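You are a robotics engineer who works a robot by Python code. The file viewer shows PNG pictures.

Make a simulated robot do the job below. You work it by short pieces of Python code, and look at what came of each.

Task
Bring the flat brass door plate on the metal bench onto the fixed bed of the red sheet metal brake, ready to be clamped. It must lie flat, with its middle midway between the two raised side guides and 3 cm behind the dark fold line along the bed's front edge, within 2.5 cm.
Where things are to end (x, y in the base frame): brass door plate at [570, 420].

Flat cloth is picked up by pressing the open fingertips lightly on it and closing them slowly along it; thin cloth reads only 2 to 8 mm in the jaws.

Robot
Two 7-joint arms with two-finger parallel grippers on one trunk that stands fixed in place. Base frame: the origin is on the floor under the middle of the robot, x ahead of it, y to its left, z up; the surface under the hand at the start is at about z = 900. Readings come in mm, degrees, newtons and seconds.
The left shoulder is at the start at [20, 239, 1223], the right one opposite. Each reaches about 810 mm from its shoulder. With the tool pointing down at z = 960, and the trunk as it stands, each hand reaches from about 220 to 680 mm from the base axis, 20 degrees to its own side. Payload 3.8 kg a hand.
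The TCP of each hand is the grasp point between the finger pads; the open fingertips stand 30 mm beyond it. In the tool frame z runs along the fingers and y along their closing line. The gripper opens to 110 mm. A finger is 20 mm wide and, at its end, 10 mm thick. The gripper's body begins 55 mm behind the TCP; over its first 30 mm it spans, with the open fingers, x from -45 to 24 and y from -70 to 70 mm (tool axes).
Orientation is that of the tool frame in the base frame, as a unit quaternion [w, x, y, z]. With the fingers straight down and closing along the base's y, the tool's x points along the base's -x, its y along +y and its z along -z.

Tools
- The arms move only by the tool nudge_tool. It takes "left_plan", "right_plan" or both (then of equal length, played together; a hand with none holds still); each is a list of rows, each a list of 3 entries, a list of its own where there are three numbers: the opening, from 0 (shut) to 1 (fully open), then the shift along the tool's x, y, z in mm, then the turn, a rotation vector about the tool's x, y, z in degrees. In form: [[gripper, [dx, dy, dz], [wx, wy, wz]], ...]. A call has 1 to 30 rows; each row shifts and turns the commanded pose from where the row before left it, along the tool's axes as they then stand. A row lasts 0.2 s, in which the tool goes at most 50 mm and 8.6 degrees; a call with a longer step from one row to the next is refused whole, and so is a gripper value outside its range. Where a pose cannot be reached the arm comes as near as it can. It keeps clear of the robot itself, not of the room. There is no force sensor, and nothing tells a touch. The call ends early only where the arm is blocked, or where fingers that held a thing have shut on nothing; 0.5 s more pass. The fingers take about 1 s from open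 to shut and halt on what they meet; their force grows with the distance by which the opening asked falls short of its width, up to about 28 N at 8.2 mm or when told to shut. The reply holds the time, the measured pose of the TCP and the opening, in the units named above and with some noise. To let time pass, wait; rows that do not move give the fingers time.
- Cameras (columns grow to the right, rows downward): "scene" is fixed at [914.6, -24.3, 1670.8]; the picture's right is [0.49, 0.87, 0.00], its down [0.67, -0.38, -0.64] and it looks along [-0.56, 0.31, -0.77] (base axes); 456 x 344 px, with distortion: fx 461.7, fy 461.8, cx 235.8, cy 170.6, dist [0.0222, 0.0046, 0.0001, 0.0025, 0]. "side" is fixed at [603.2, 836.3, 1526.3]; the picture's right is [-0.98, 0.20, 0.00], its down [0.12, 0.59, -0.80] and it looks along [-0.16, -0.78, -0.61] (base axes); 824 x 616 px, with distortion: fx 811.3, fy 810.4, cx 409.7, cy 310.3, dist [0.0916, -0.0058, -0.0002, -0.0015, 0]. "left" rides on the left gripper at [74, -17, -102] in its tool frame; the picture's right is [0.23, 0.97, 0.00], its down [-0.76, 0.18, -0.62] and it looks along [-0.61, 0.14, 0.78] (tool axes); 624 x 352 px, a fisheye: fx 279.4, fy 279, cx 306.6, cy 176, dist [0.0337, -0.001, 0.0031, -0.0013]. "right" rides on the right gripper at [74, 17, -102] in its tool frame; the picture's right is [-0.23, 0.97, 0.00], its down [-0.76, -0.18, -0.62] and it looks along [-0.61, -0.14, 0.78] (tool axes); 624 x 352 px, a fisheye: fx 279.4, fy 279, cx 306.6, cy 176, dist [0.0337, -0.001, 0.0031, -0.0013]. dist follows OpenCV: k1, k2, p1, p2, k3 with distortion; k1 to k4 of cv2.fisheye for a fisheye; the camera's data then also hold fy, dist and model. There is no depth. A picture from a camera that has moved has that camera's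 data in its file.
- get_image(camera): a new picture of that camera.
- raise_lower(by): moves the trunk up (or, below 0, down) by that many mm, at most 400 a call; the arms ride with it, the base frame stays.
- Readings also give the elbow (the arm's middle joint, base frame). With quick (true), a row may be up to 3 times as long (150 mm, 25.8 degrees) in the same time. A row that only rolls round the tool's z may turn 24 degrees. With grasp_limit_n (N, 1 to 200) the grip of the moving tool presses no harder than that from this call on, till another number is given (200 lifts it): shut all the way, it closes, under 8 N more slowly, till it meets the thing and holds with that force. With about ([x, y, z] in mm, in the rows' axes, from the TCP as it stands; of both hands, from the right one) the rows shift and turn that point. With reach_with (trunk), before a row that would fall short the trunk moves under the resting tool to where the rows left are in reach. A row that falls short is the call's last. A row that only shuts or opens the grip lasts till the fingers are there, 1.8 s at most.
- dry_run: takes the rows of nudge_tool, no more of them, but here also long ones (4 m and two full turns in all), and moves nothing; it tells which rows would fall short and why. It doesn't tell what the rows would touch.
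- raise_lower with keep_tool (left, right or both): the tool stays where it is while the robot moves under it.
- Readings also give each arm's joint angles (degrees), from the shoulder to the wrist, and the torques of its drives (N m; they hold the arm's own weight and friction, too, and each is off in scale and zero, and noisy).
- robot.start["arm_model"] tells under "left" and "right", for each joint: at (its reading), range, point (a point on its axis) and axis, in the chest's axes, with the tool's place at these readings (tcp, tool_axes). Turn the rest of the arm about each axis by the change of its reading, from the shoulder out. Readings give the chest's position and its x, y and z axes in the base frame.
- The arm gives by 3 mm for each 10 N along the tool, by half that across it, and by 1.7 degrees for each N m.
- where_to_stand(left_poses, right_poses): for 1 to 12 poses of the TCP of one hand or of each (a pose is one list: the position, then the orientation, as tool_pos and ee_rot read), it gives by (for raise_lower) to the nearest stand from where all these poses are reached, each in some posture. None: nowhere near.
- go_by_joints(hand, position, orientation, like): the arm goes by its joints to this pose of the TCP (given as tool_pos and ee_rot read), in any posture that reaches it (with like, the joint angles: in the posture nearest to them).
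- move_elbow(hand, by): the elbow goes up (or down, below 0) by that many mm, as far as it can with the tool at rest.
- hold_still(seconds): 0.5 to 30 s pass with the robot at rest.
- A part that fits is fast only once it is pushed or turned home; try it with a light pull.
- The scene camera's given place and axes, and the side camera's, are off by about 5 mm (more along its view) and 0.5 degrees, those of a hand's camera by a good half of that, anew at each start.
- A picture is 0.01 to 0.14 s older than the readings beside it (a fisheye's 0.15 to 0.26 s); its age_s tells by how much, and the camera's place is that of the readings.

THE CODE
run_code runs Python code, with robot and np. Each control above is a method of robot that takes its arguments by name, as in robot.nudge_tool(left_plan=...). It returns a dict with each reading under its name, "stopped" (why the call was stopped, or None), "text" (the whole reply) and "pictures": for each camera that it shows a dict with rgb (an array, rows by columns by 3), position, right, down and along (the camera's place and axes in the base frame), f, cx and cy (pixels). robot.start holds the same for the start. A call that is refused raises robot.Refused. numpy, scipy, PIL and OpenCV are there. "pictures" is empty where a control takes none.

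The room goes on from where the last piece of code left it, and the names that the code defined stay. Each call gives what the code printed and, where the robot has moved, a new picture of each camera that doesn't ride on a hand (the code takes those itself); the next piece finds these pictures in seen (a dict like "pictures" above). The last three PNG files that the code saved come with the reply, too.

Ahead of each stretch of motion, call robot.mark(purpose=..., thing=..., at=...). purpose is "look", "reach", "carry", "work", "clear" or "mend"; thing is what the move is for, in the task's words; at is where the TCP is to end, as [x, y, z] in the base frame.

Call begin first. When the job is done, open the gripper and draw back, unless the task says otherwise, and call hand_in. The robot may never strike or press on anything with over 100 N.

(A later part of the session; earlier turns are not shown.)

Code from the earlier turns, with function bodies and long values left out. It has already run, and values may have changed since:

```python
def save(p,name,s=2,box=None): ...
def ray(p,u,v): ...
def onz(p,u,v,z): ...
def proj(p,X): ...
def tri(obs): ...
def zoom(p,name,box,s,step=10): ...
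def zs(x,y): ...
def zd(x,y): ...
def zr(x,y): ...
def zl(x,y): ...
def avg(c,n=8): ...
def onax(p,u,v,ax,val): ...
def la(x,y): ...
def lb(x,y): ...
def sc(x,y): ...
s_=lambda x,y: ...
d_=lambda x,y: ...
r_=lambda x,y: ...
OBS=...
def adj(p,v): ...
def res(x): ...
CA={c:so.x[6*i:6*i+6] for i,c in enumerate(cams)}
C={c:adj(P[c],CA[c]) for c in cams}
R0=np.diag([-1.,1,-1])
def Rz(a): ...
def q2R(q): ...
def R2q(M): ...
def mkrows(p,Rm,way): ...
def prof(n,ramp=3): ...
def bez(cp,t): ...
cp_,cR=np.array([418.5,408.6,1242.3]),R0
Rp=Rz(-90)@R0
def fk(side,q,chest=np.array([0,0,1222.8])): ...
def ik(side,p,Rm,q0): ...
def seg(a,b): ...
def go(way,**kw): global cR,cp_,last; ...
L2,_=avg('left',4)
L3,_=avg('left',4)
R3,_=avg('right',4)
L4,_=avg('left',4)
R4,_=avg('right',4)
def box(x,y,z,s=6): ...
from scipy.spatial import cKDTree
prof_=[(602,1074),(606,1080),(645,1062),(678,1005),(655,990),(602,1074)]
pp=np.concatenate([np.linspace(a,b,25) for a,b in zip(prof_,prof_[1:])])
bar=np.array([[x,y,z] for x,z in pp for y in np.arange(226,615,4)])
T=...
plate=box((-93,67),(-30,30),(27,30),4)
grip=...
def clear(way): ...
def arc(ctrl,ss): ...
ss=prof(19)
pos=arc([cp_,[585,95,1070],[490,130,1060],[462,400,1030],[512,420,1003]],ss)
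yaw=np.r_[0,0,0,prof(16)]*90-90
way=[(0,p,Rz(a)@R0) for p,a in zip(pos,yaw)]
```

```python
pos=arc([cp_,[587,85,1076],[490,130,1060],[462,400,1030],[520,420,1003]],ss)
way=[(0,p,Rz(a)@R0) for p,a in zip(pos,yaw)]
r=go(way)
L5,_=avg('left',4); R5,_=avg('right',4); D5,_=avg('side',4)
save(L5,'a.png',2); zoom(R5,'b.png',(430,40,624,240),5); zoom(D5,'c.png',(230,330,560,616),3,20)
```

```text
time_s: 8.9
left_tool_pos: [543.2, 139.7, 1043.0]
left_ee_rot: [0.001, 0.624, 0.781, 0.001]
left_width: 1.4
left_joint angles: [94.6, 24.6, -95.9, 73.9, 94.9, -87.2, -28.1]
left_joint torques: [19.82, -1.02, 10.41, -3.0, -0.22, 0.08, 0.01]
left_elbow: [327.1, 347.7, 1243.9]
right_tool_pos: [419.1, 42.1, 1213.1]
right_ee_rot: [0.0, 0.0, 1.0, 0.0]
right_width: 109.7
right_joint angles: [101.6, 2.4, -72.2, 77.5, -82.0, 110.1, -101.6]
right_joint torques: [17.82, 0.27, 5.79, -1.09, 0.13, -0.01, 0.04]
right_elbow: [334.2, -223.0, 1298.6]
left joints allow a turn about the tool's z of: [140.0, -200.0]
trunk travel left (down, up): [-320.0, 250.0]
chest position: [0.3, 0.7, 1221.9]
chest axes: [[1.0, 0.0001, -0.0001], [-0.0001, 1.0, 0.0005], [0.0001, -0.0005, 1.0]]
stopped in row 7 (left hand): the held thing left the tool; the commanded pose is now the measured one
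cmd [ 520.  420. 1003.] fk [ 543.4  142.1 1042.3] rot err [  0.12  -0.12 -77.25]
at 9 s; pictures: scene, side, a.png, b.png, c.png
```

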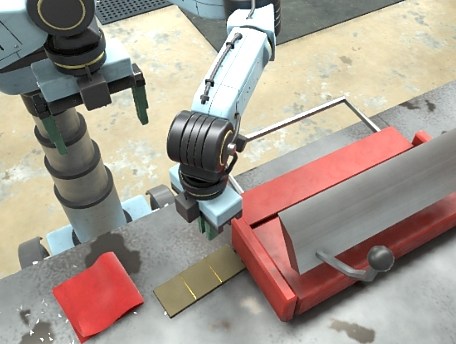

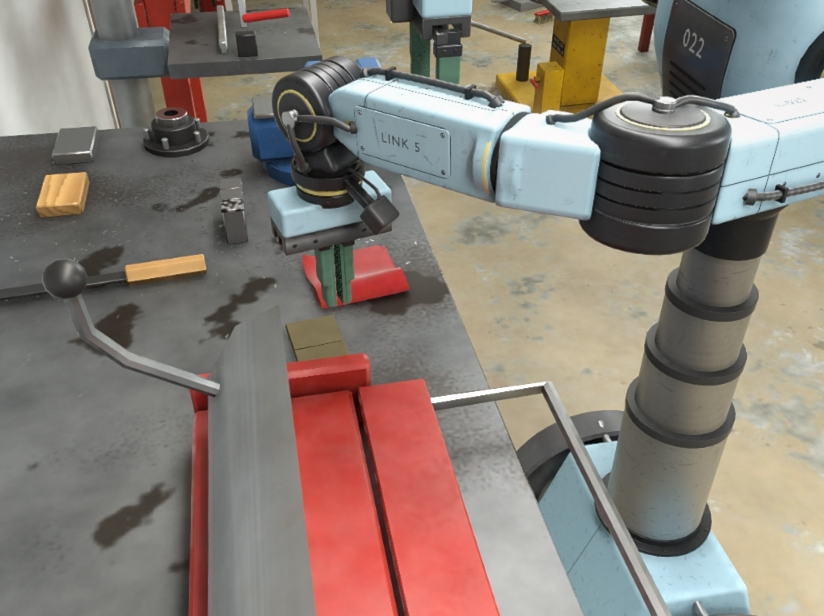

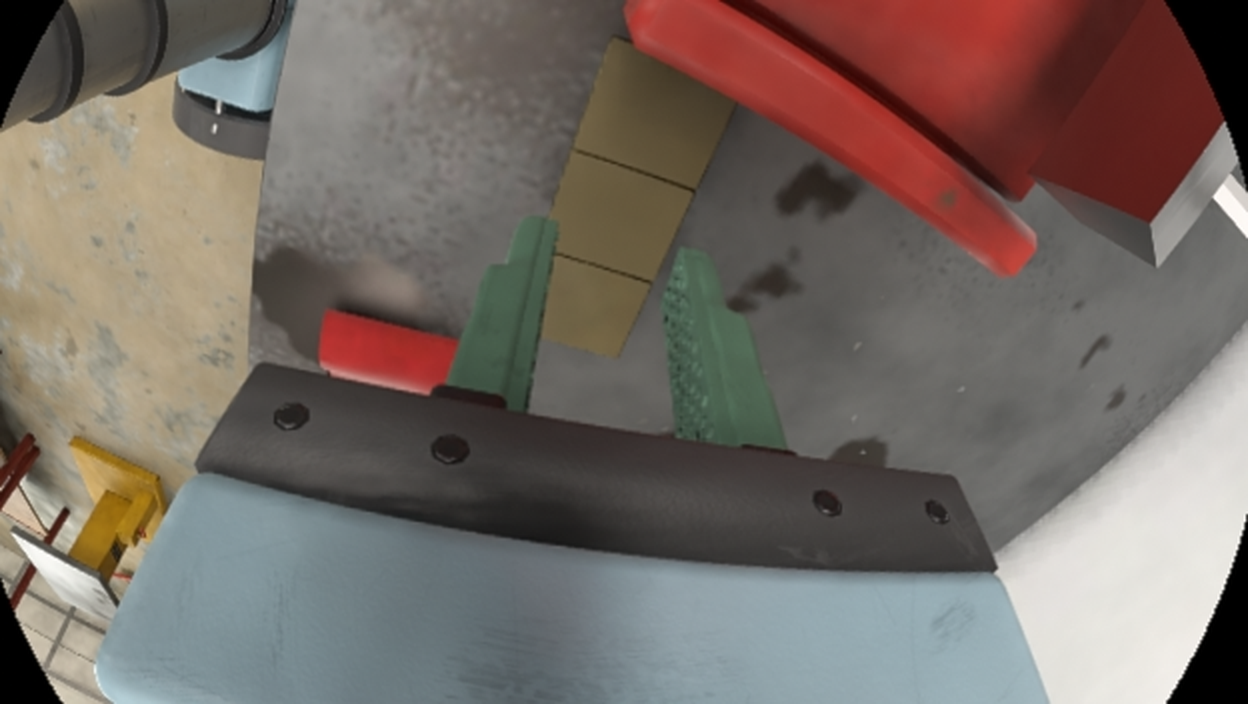

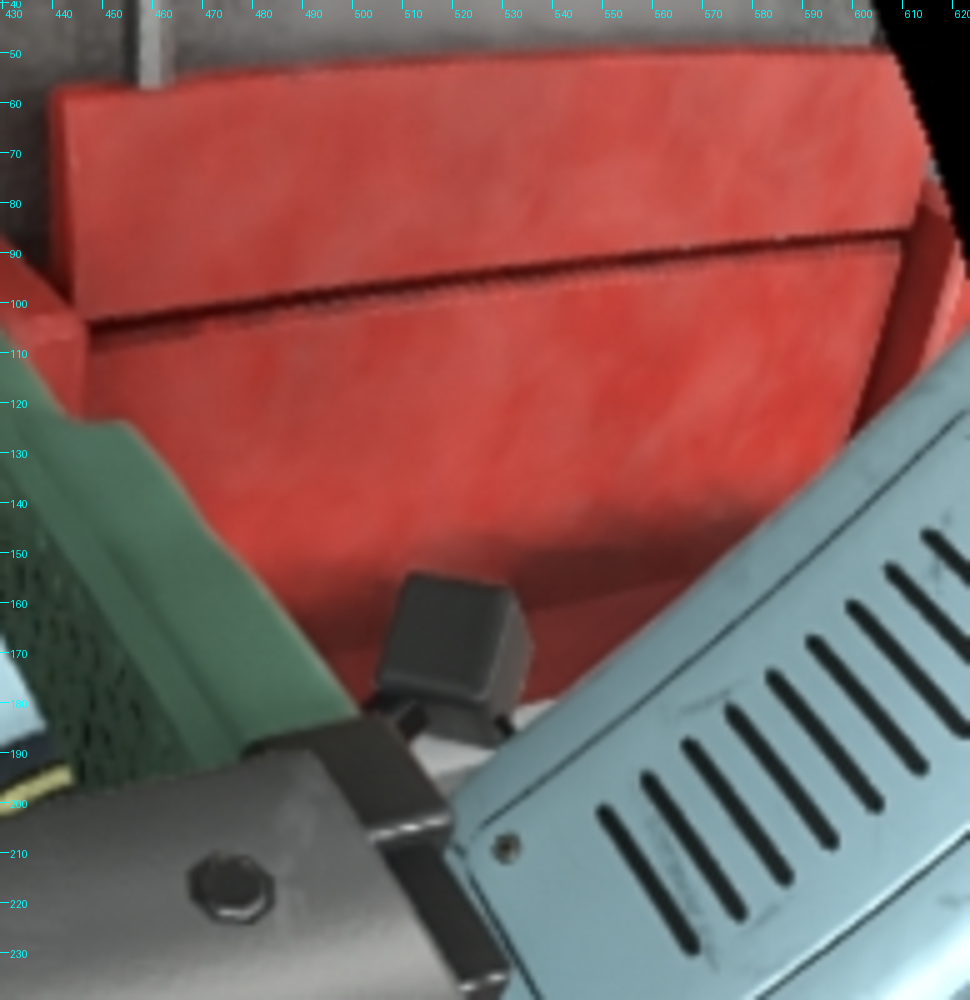

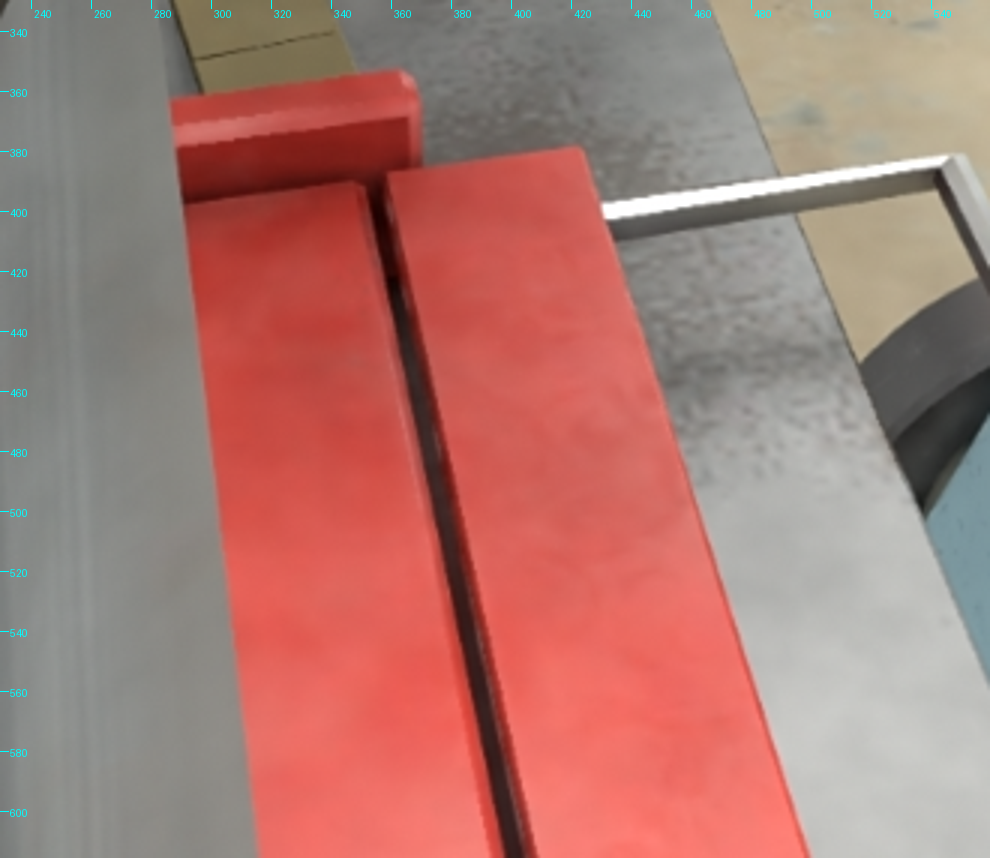

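```python
cp_,cR=np.array(last['left_tool_pos']),q2R(last['left_ee_rot'])
print(L3['age_s'],L4['age_s'],L5['age_s'],L5['position'])
def edge(p,a,b,half=4,mode='min',ch=None):
    from scipy.ndimage import map_coordinates
    a,b=np.array(a,float),np.array(b,float);t=(b-a)/np.linalg.norm(b-a);n=np.array([-t[1],t[0]])
    im=p['rgb'].mean(2) if ch is None else ch(p['rgb'])
    o=np.arange(-half,half+.01,.02)
    Q=np.linspace(a,b,60)[:,None]+o[None,:,None]*n
    pr=map_coordinates(im,[Q[...,1],Q[...,0]],order=3).mean(0)
    return round(float(o[np.argmin(pr)] if mode=='min' else o[np.argmax(abs(np.gradient(pr)))]),2)
f=lambda x,y:(180+x/4-.5,y/4-.5)
yb=lambda a:a[...,0]-a[...,2]
for nm,p in [('L2',L2),('L3',L3),('L4',L4)]:
    print(nm,'line2',edge(p,f(400,425),f(500,446)),edge(p,f(530,453),f(640,478)),'line1',edge(p,f(320,735),f(450,759)),edge(p,f(470,763),f(610,788)),'end',edge(p,f(600,28),f(860,112),mode='g',ch=yb),
      'sides',edge(p,f(372,30),f(320,320),mode='g',ch=yb),edge(p,f(885,160),f(770,460),mode='g',ch=yb))
S5,_=avg('scene',4)
zoom(L3,'a.png',(225,90,285,190),11); zoom(L3,'b.png',(335,110,405,200),11); zoom(S5,'c.png',(140,230,260,330),9)
```

```text
0.2 0.215 0.217 [ 508.2  209.7 1145.7]
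L2 line2 0.34 0.24 line1 0.28 0.34 end -1.74 sides 3.76 1.9
L3 line2 0.06 0.04 line1 0.1 0.22 end -2.1 sides 1.48 -0.34
L4 line2 0.08 0.02 line1 0.12 0.22 end -2.0 sides 1.48 -0.34
at 9 s; pictures: a.png, b.png, c.png
```

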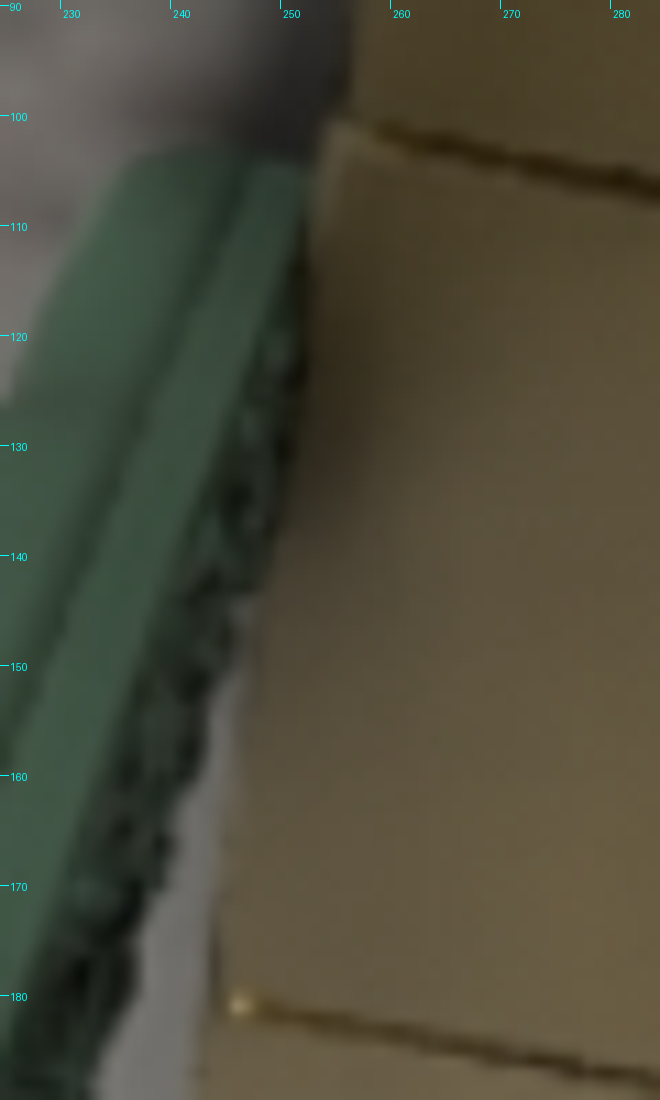

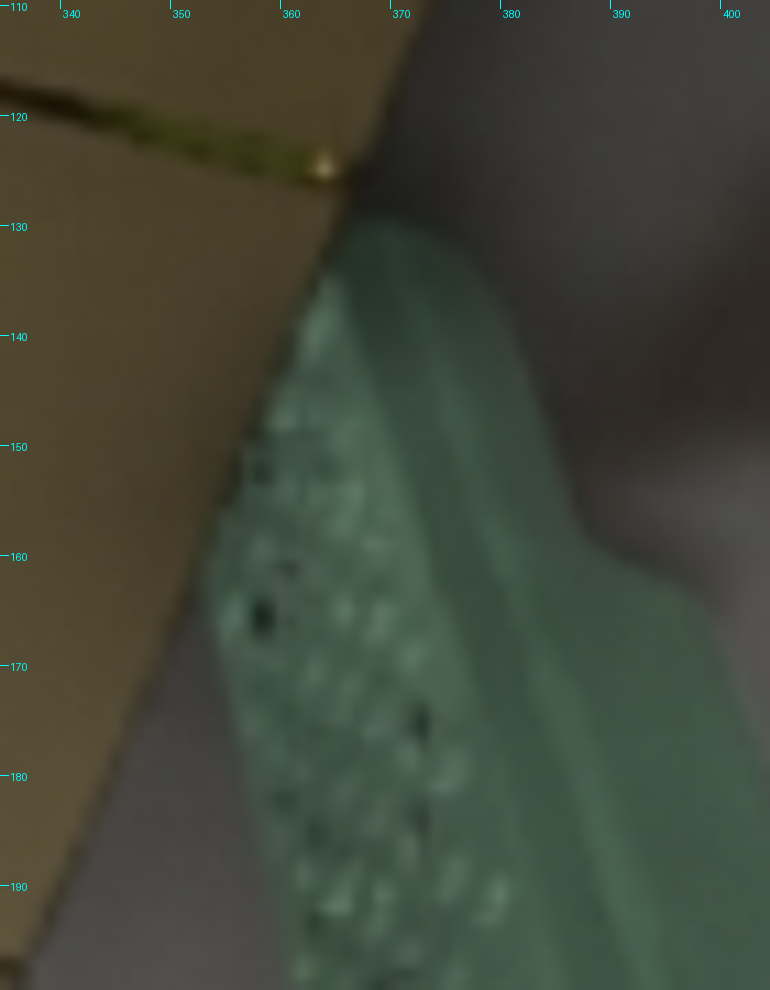

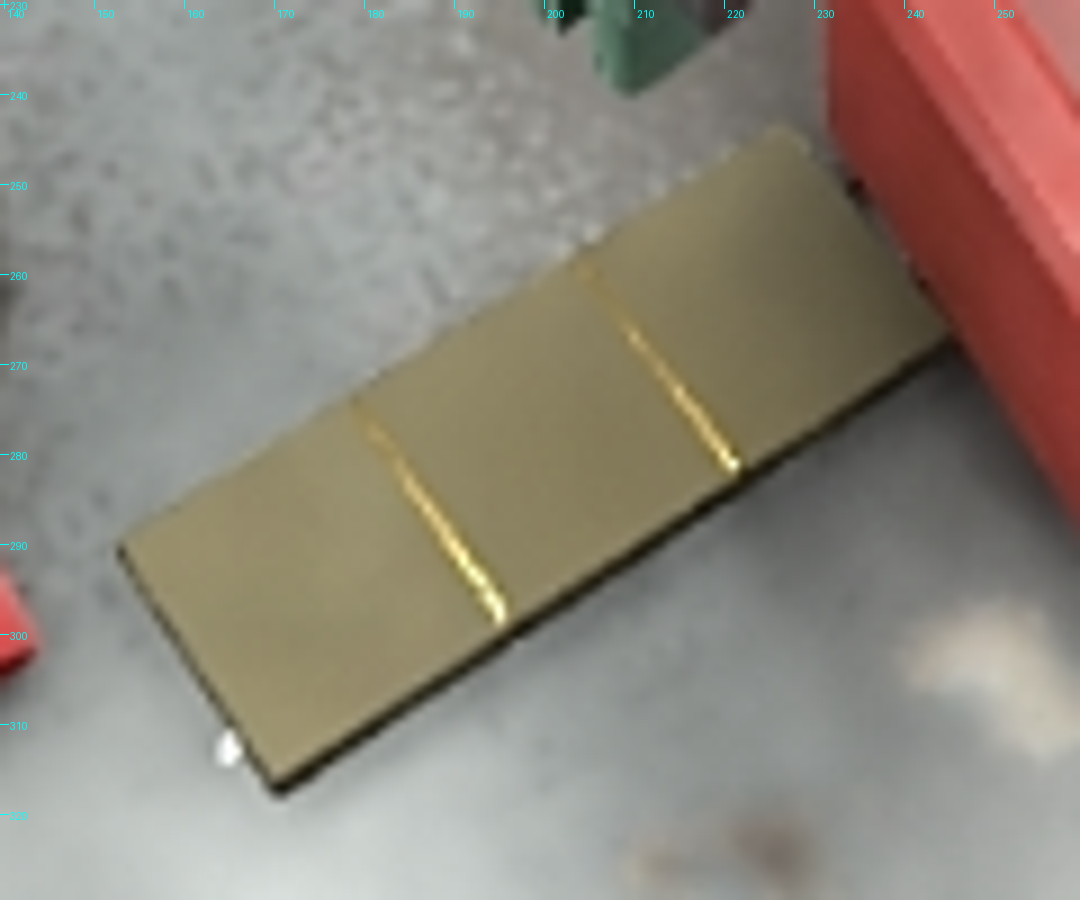

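```python
CS=adj(S5,CA['scene']); f9=lambda x,y:(140+x/9-.5,230+y/9-.5)
Q={k:onz(CS,*f9(*v),903.5) for k,v in dict(nr=(120,545),fr=(280,785),nl=(785,122),l1n=(355,396),l1f=(508,626),l2n=(578,255),l2f=(741,475)).items()}
for k,v in Q.items(): print(k,v.round(1))
print('mid',np.mean([Q[k] for k in ['l1n','l1f','l2n','l2f']],0),'yaw',np.degrees(np.arctan2(*(Q['nl']-Q['nr'])[1::-1])))
Q2={k:onz(L5,x/2-.5,y/2-.5,903) for k,(x,y) in dict(nl=(613,37),l2n=(574,149),l2f=(696,191),l1f=(651,282),fr=(619,358)).items()}
for k,v in Q2.items(): print(k,v.round(1))
print('guide rear outer top',tri([(L5,1015/2-.5,277/2-.5),(C['scene'],*s_(884,722))]))
print('guide front outer top',tri([(L5,632/2-.5,42/2-.5),(C['scene'],*s_(558,238))]))
print('bar lip top',tri([(L5,1157/2-.5,266/2-.5),(C['scene'],*s_(829,203)),(C['side'],*d_(388,75))]))
print('bar lip low',onax(L5,1151/2-.5,222/2-.5,1,229),'heel',onax(L5,1031/2-.5,175/2-.5,1,229))
for w in way[:8]: print(w[1].round(1))
zoom(L5,'a.png',(250,0,624,200),3,20)
```

```text
nr [541.2  25.6 903.5]
fr [600.1  33.  903.5]
nl [522.3 183.5 903.5]
l1n [535.   78.7 903.5]
l1f [593.   84.  903.5]
l2n [528.8 131.7 903.5]
l2f [587.5 137.8 903.5]
mid [561.07947761 108.05015009 903.5       ] yaw 96.8510220110408
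nl [520.8 185.1 903. ]
l2n [527.  132.7 903. ]
l2f [586. 139. 903.]
l1f [590.6  85.6 903. ]
fr [598.   33.9 903. ]
guide rear outer top (array([695.5, 196.2, 979.5]), [0.4, 0.4])
guide front outer top (array([522.9, 194.6, 977.8]), [1.0, 1.0])
bar lip top (array([ 606.4,  226.6, 1080.5]), [3.9, 0.9, 3.7])
bar lip low [ 603.7  229.  1078.7] heel [651.8 229.  995.4]
[593.4 102.3 962.2]
[590.9 100.7 978.6]
[ 583.6  101.2 1002.4]
[ 571.3  108.4 1022.7]
[ 556.7  123.2 1036.1]
[ 543.   142.8 1043.1]
[ 531.2  164.6 1046.1]
[ 521.2  187.4 1046.7]
at 9 s; pictures: a.png
```

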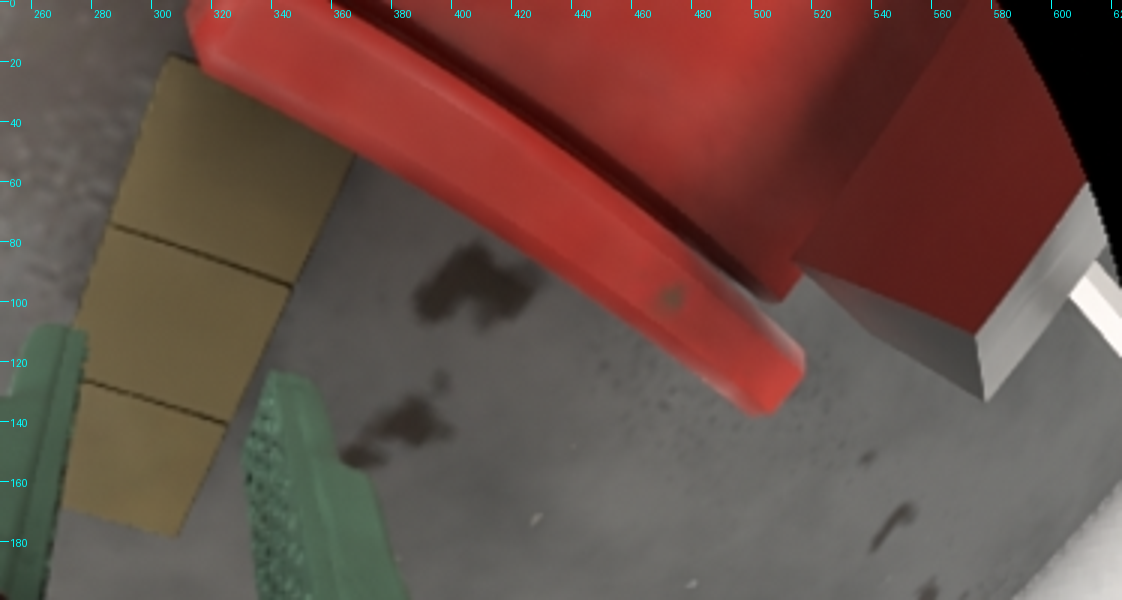

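```python
cp_,cR=np.array([543.3,140.3,1043.0]),Rz(-77.25)@R0
Rg=Rz(-83.5)@R0; tg=np.array([559.8,119.8,929.0])
robot.mark(purpose='mend',thing='brass door plate',at=[560,120,931])
ss=prof(6,2)
pos=arc([cp_,[558,121,1010],tg+[0,0,5]],ss)
way=[(76/110,p,Rz(-77.25-6.25*min(1,s*1.3))@R0) for p,s in zip(pos,ss)]+[(76/110,tg+[0,0,1.5],Rg),(76/110,tg,Rg)]
r=go(way)
L6,_=avg('left',4)
zoom(L6,'a.png',(180,0,440,240),4,20)
```

```text
time_s: 10.8
left_tool_pos: [560.4, 120.8, 930.4]
left_ee_rot: [0.003, 0.666, 0.746, -0.001]
left_width: 76.0
left_joint angles: [83.7, 17.4, -99.1, 62.2, 89.8, -77.2, -38.2]
left_joint torques: [19.97, -0.48, 8.76, -2.01, -0.26, 0.25, 0.09]
left_elbow: [332.5, 308.0, 1184.8]
right_tool_pos: [418.9, 42.5, 1213.2]
right_ee_rot: [0.0, 0.0, 1.0, 0.0]
right_width: 109.7
right_joint angles: [101.5, 2.4, -72.3, 77.6, -82.1, 110.0, -101.6]
right_joint torques: [17.24, 1.05, 5.95, -1.14, 0.11, 0.0, -0.05]
right_elbow: [334.2, -223.0, 1298.6]
left joints allow a turn about the tool's z of: [130.0, -210.0]
trunk travel left (down, up): [-320.0, 250.0]
chest position: [1.2, -0.2, 1225.4]
chest axes: [[1.0, 0.0, 0.0001], [0.0, 1.0, 0.0], [-0.0001, 0.0, 1.0]]
cmd [559.8 119.8 929. ] fk [561.2 120.6 931.5] rot err [-0.31 -0.18 -0.01]
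at 11 s; pictures: scene, side, a.png
```

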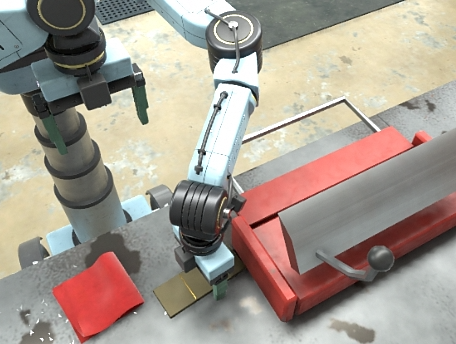

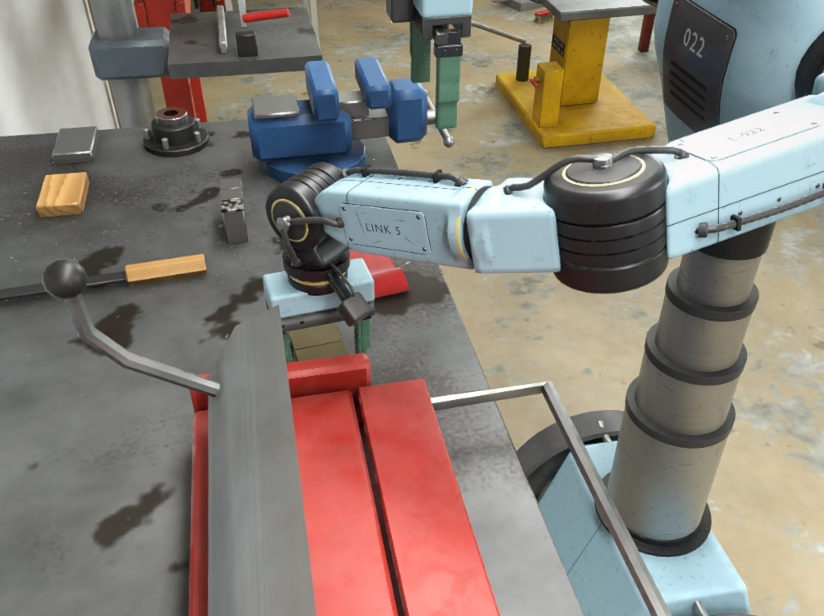

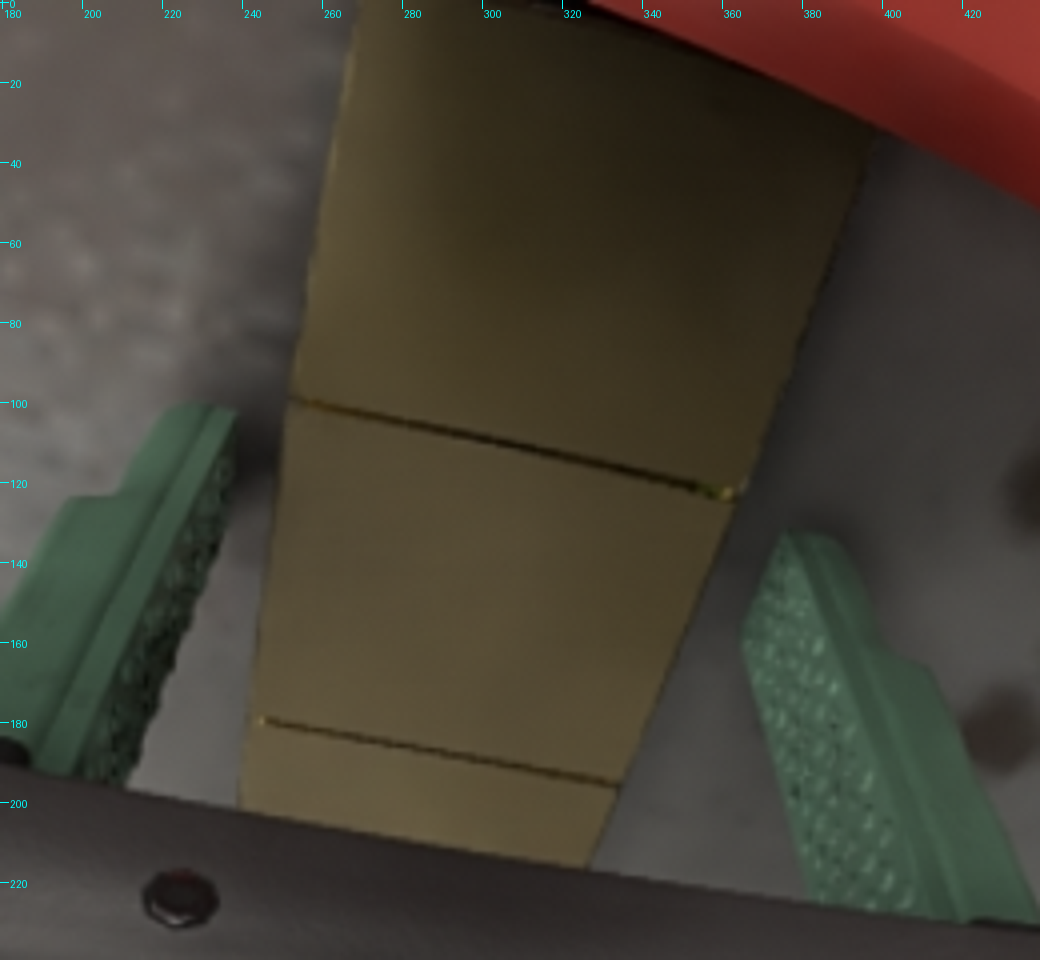

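```python
p=cp_+[-0.7,0,-0.7]
r=go([(0,p,Rg)]*3)
L7,_=avg('left',4)
zoom(L7,'a.png',(180,0,440,240),4,20)
ss=prof(26)
ctrl=[cp_,[556,85,1000],[545,70,1130],[470,230,1070],[465,405,1040],[520,420,1003]]
pos=arc(ctrl,ss)
yaw=np.r_[np.zeros(7),prof(19,4)]*83.5-83.5
way=[(0,p,Rz(a)@R0) for p,a in zip(pos,yaw)]
clear(way)
print(robot.dry_run(left_plan=mkrows(cp_,cR,way))['text'])
```

```text
time_s: 12.0
left_tool_pos: [558.7, 120.1, 929.2]
left_ee_rot: [0.003, 0.666, 0.746, 0.0]
left_width: 59.9
left_joint angles: [83.7, 17.5, -99.1, 62.6, 89.7, -77.2, -37.9]
left_joint torques: [19.33, -0.77, 8.26, -1.85, -0.14, 0.15, 0.14]
left_elbow: [333.7, 308.9, 1186.7]
right_tool_pos: [418.7, 42.5, 1213.3]
right_ee_rot: [0.0, 0.0, 1.0, 0.0]
right_width: 109.7
right_joint angles: [101.5, 2.4, -72.3, 77.6, -82.1, 110.0, -101.6]
right_joint torques: [17.32, 0.79, 5.47, -1.08, 0.17, 0.03, 0.03]
right_elbow: [334.2, -223.0, 1298.6]
left joints allow a turn about the tool's z of: [130.0, -210.0]
trunk travel left (down, up): [-320.0, 250.0]
chest position: [1.1, -0.2, 1225.4]
chest axes: [[1.0, 0.0, 0.0002], [0.0, 1.0, 0.0], [-0.0002, 0.0, 1.0]]
cmd [559.1 119.8 928.3] fk [560.  120.  931.4] rot err [-0.23 -0.26 -0.01]
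[559. 117. 934.] {'bar': (118, 51), 'guide': (8, 35), 'bed': (46, 65)}
[558. 112. 946.] {'bar': (112, 52), 'guide': (13, 47), 'bed': (42, 77)}
[557. 107. 964.] {'bar': (105, 56), 'guide': (18, 65), 'bed': (43, 95)}
[554. 103. 983.] {'bar': (100, 59), 'guide': (22, 75), 'bed': (46, 99)}
[ 551.  102. 1002.] {'bar': (94, 64), 'guide': (23, 76), 'bed': (50, 101)}
[ 546.  106. 1020.] {'bar': (88, 73), 'guide': (20, 73), 'bed': (56, 103)}
[ 540.  114. 1036.] {'bar': (80, 84), 'guide': (25, 68), 'bed': (63, 103)}
[ 533.  126. 1049.] {'bar': (75, 76), 'guide': (35, 62), 'bed': (69, 99)}
[ 526.  142. 1058.] {'bar': (74, 67), 'guide': (44, 55), 'bed': (74, 93)}
[ 520.  159. 1063.] {'bar': (77, 61), 'guide': (49, 51), 'bed': (79, 87)}
[ 514.  177. 1066.] {'bar': (78, 55), 'guide': (52, 52), 'bed': (82, 83)}
[ 508.  195. 1067.] {'bar': (76, 53), 'guide': (53, 53), 'bed': (83, 83)}
[ 503.  214. 1066.] {'bar': (71, 54), 'guide': (52, 52), 'bed': (82, 82)}
[ 499.  232. 1065.] {'bar': (61, 59), 'guide': (51, 52), 'bed': (81, 81)}
[ 496.  251. 1063.] {'bar': (48, 64), 'guide': (49, 56), 'bed': (79, 79)}
[ 493.  270. 1060.] {'bar': (41, 67), 'guide': (46, 62), 'bed': (76, 76)}
[ 490.  288. 1056.] {'bar': (42, 69), 'guide': (42, 69), 'bed': (72, 72)}
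[ 489.  307. 1052.] {'bar': (43, 71), 'guide': (39, 74), 'bed': (68, 68)}
[ 488.  325. 1047.] {'bar': (44, 71), 'guide': (48, 81), 'bed': (63, 63)}
[ 488.  344. 1042.] {'bar': (46, 69), 'guide': (65, 91), 'bed': (58, 58)}
[ 489.  362. 1036.] {'bar': (47, 66), 'guide': (87, 104), 'bed': (52, 52)}
[ 493.  380. 1029.] {'bar': (49, 62), 'guide': (111, 117), 'bed': (45, 45)}
[ 498.  397. 1022.] {'bar': (49, 57), 'guide': (134, 132), 'bed': (38, 38)}
[ 507.  411. 1013.] {'bar': (47, 49), 'guide': (155, 146), 'bed': (29, 29)}
[ 515.  418. 1006.] {'bar': (45, 42), 'guide': (166, 153), 'bed': (23, 22)}
[ 520.  420. 1003.] {'bar': (43, 37), 'guide': (170, 155), 'bed': (19, 19)}
every row is in reach
at 12 s; pictures: scene, side, a.png
```

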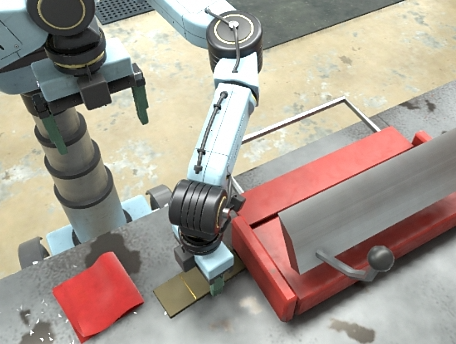

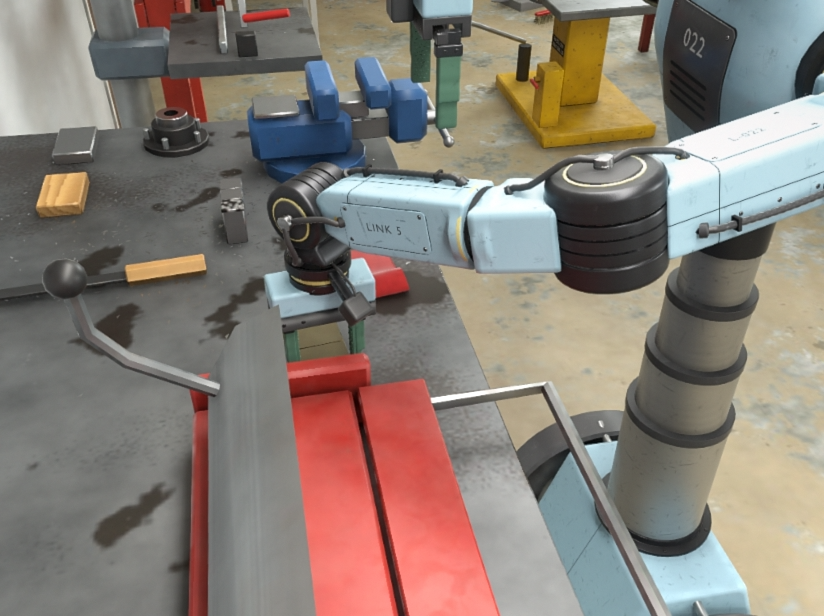

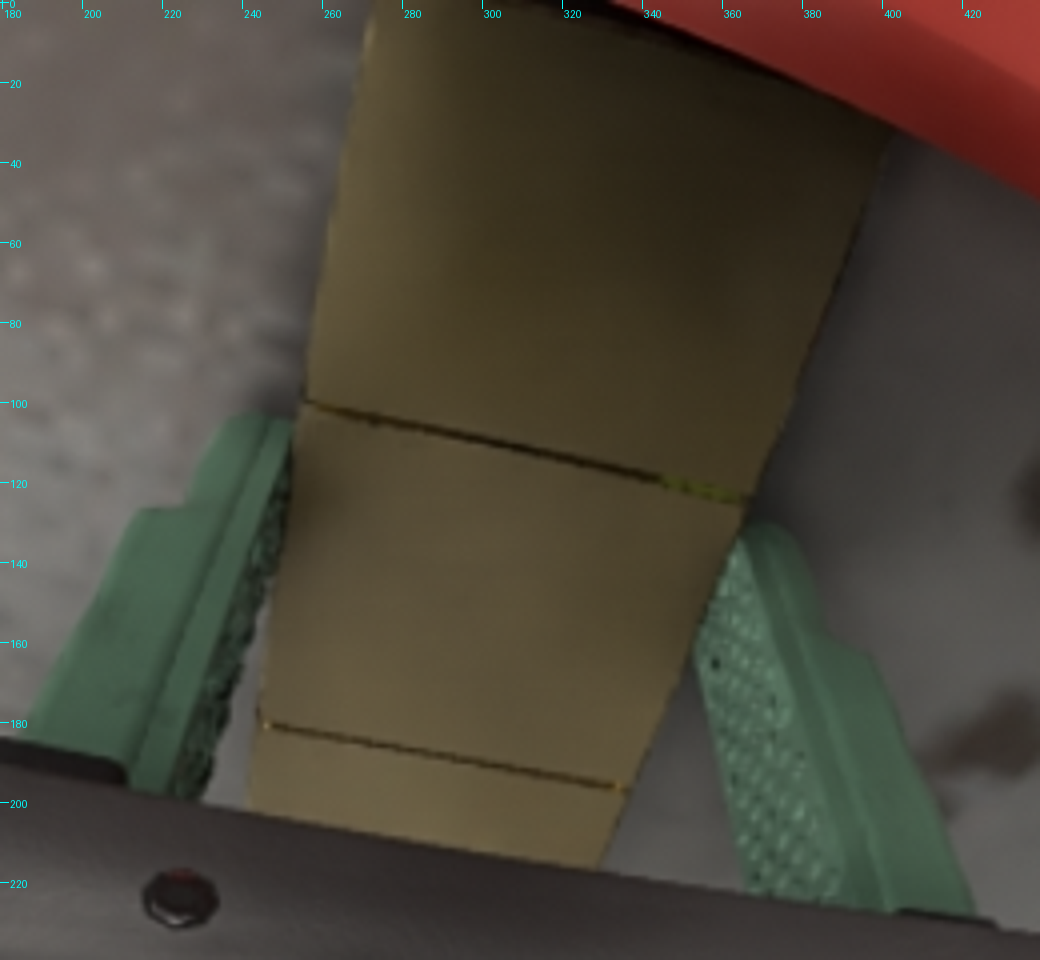

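```python
robot.mark(purpose='carry',thing='brass door plate',at=[552,420,983])
r=go(way)
L8,_=avg('left',4); R8,_=avg('right',4); D8,_=avg('side',4)
save(L8,'a.png',2); zoom(R8,'b.png',(430,40,624,240),5); zoom(D8,'c.png',(230,330,560,616),3,20)
```

```text
time_s: 18.0
left_tool_pos: [518.3, 421.5, 1003.2]
left_ee_rot: [0.004, 0.001, 1.0, 0.0]
left_width: 59.9
left_joint angles: [92.3, 55.2, -99.3, 74.0, 93.2, -82.8, 18.6]
left_joint torques: [19.98, -2.7, 13.16, -2.94, -0.13, 0.16, 0.03]
left_elbow: [227.8, 485.4, 1228.0]
right_tool_pos: [419.2, 43.0, 1213.1]
right_ee_rot: [0.0, 0.0, 1.0, 0.0]
right_width: 109.7
right_joint angles: [101.4, 2.4, -72.1, 77.6, -82.2, 110.2, -101.6]
right_joint torques: [17.03, 0.88, 5.67, -0.9, 0.02, 0.01, -0.01]
right_elbow: [336.3, -225.3, 1295.3]
left joints allow a turn about the tool's z of: [190.0, -150.0]
trunk travel left (down, up): [-320.0, 250.0]
chest position: [1.6, 0.2, 1225.1]
chest axes: [[1.0, -0.0001, -0.0003], [0.0001, 1.0, -0.0004], [0.0003, 0.0004, 1.0]]
cmd [ 520.  420. 1003.] fk [ 521.   421.2 1005.4] rot err [ 0.   -0.46 -0.11]
at 18 s; pictures: scene, side, a.png, b.png, c.png
```

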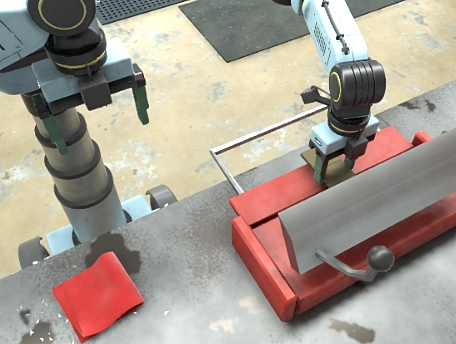

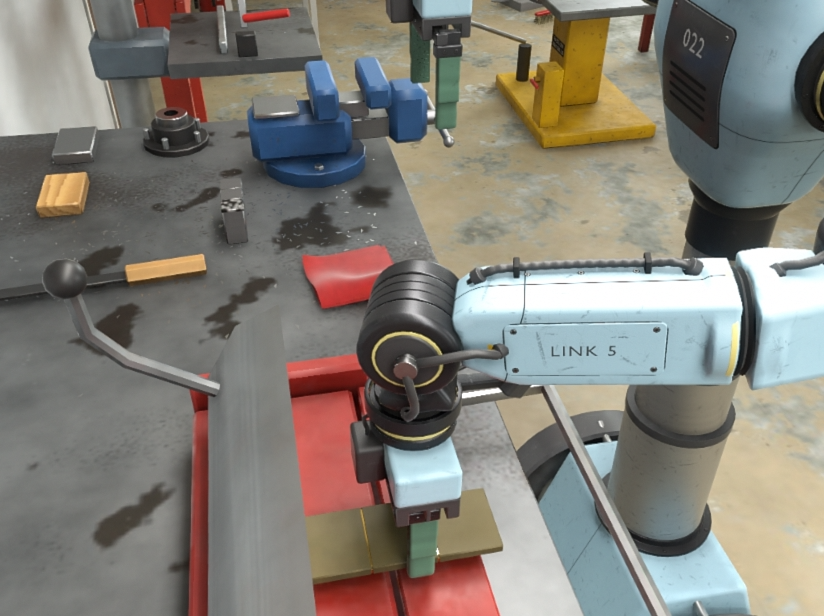

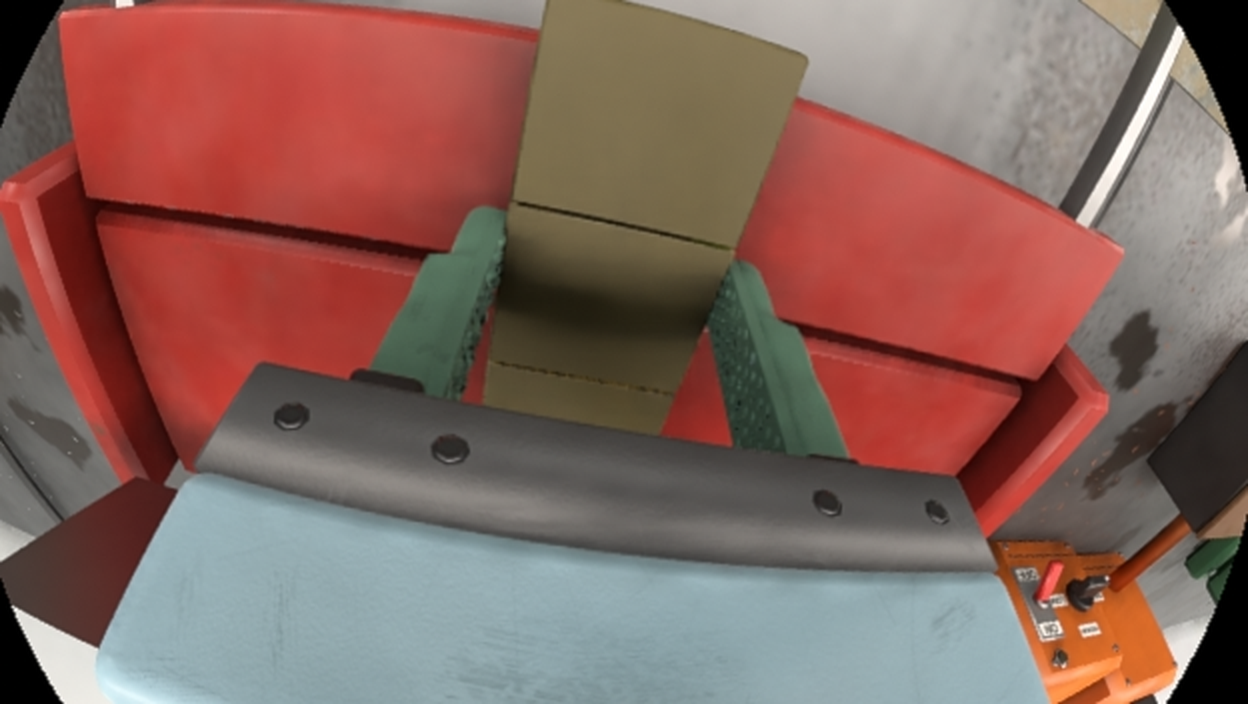

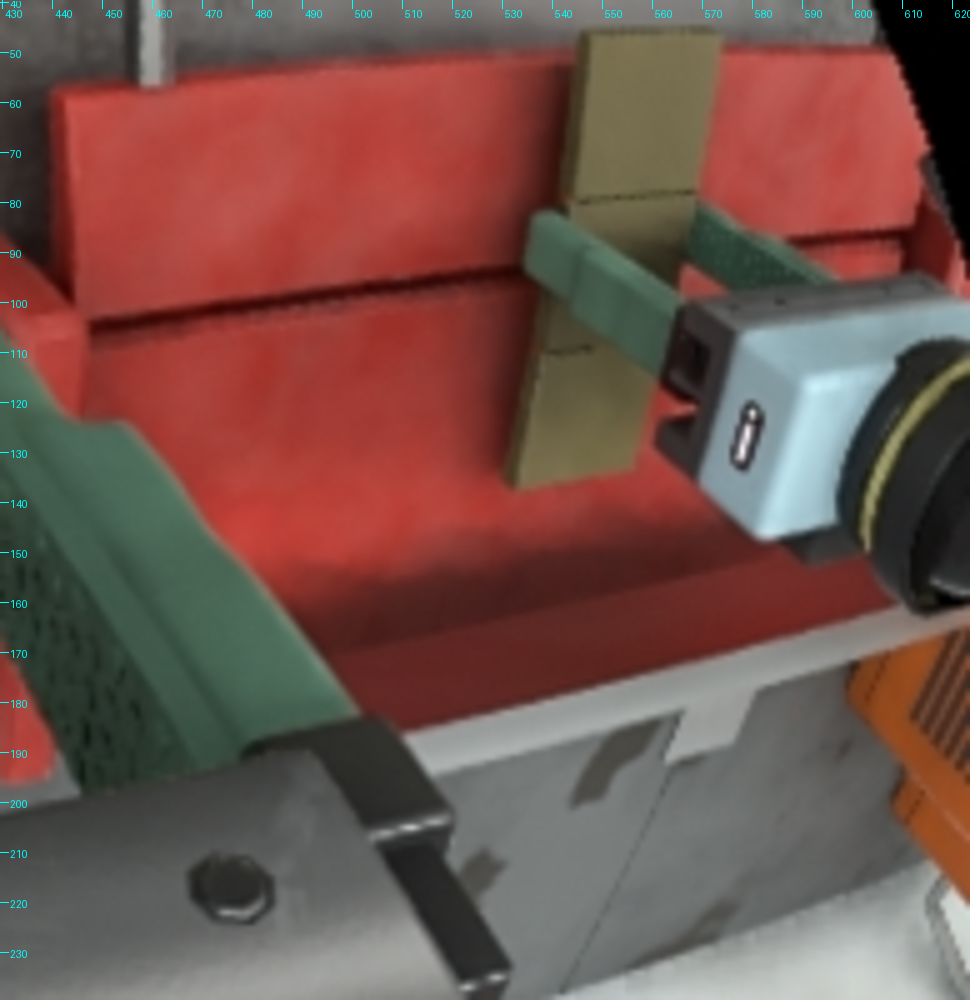

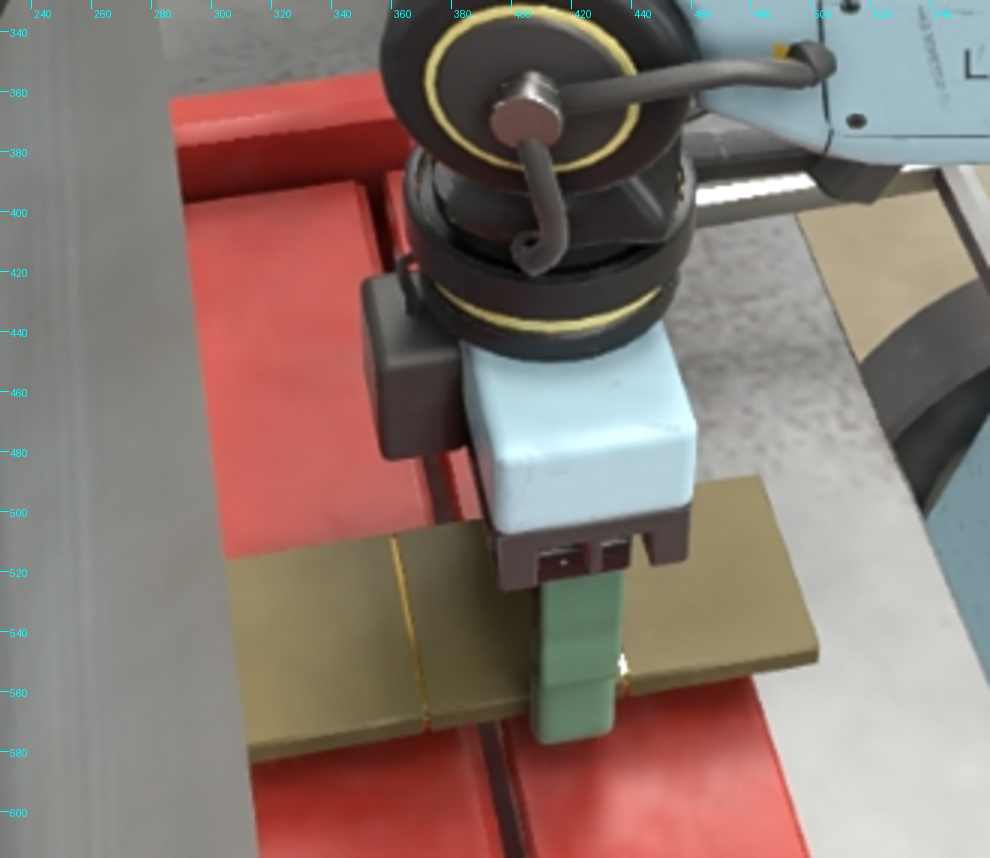

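```python
CD=adj(D8,CA['side']); f3=lambda x,y:(230+x/3-.5,330+y/3-.5)
print('box',onax(CD,*f3(362,292),1,405),onax(CD,*f3(380,445),1,437),'lip',onz(CD,*f3(196,300),1080),onz(CD,*f3(213,450),1080))
h=lambda x,y:(x/2-.5,y/2-.5)
print('apron R',tri([(L8,*h(61,14))]+[(C[c],*uv) for c,uv in OBS['ap_r'].items()]))
print('apron L',tri([(L8,*h(1124,251))]+[(C[c],*uv) for c,uv in OBS['ap_l'].items()]))
for z in [950,953,956]:
    print(z,[onz(L8,*h(*v),z).round(1)[:2] for v in [(61,14),(1124,251),(87,198),(1037,380),(97,216),(1021,392)]])
print('plate lines',[onz(L8,*h(*v),977.5).round(1)[:2] for v in [(511,200),(736,250),(488,360),(676,394)]])
print('tips',onz(L8,*h(505,211),973.5),onz(L8,*h(733,260),973.5))
```

```text
box [ 563.3  405.  1086.9] [ 564.3  437.  1066.4] lip [ 604.02637482  392.3233039  1080.        ] [ 604.29471499  442.13973519 1080.        ]
apron R (array([466. , 219.4, 952.3]), [0.6, 0.5, 0.6, 0.5, 0.8])
apron L (array([466.5, 619.7, 952. ]), [0.4, 0.2, 0.5])
950 [array([465.7, 216.9]), array([466.6, 622. ]), array([538. , 215.1]), array([537.1, 623.4]), array([545.7, 218.7]), array([545.5, 619.1])]
953 [array([465.3, 220.5]), array([466.1, 617.8]), array([536.2, 218.7]), array([535.3, 619.2]), array([543.7, 222.3]), array([543.5, 615. ])]
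956 [array([464.9, 224.1]), array([465.7, 613.6]), array([534.4, 222.4]), array([533.5, 615. ]), array([541.8, 225.9]), array([541.6, 610.8])]
plate lines [array([502.9, 391.9]), array([503.4, 451.1]), array([556.1, 391.4]), array([556.2, 450.7])]
tips [508.20425577 390.34906442 973.5       ] [508.43890865 452.76204635 973.5       ]
at 18 s; pictures: none, as the robot has not moved
```

```python
way=[(0,p,R0) for p in [[525,419.8,1000.5],[535,419.5,996],[545,419.2,991.5],[551,419,987.5],[553,419,984.5],[553,419,982],[553,419,980.3]]]
r=go(way)
L9,_=avg('left',4); R9,_=avg('right',4); D9,_=avg('side',4)
save(L9,'a.png',2); zoom(R9,'b.png',(490,40,624,200),6); zoom(D9,'c.png',(230,330,560,616),3,20)
```

```text
time_s: 19.5
left_tool_pos: [552.6, 420.1, 988.9]
left_ee_rot: [0.004, 0.001, 1.0, 0.0]
left_width: 59.9
left_joint angles: [89.5, 47.8, -98.2, 61.1, 93.7, -82.0, 13.1]
left_joint torques: [11.33, -4.86, 6.09, -1.95, -0.02, 1.12, 0.27]
left_elbow: [256.6, 456.9, 1214.9]
right_tool_pos: [417.5, 43.7, 1212.3]
right_ee_rot: [0.001, 0.0, 1.0, 0.0]
right_width: 109.7
right_joint angles: [101.4, 2.4, -72.1, 77.6, -82.2, 110.2, -101.6]
right_joint torques: [16.61, 1.32, 6.01, -0.98, 0.0, -0.1, 0.03]
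right_elbow: [334.9, -224.9, 1296.9]
left joints allow a turn about the tool's z of: [180.0, -160.0]
trunk travel left (down, up): [-320.0, 250.0]
chest position: [-0.9, -1.3, 1222.6]
chest axes: [[1.0, 0.0, 0.0012], [0.0, 1.0, 0.0004], [-0.0012, -0.0004, 1.0]]
cmd [553.  419.  980.3] fk [552.8 419.  988.7] rot err [ 0.   -0.46 -0.11]
at 20 s; pictures: scene, side, a.png, b.png, c.png
```

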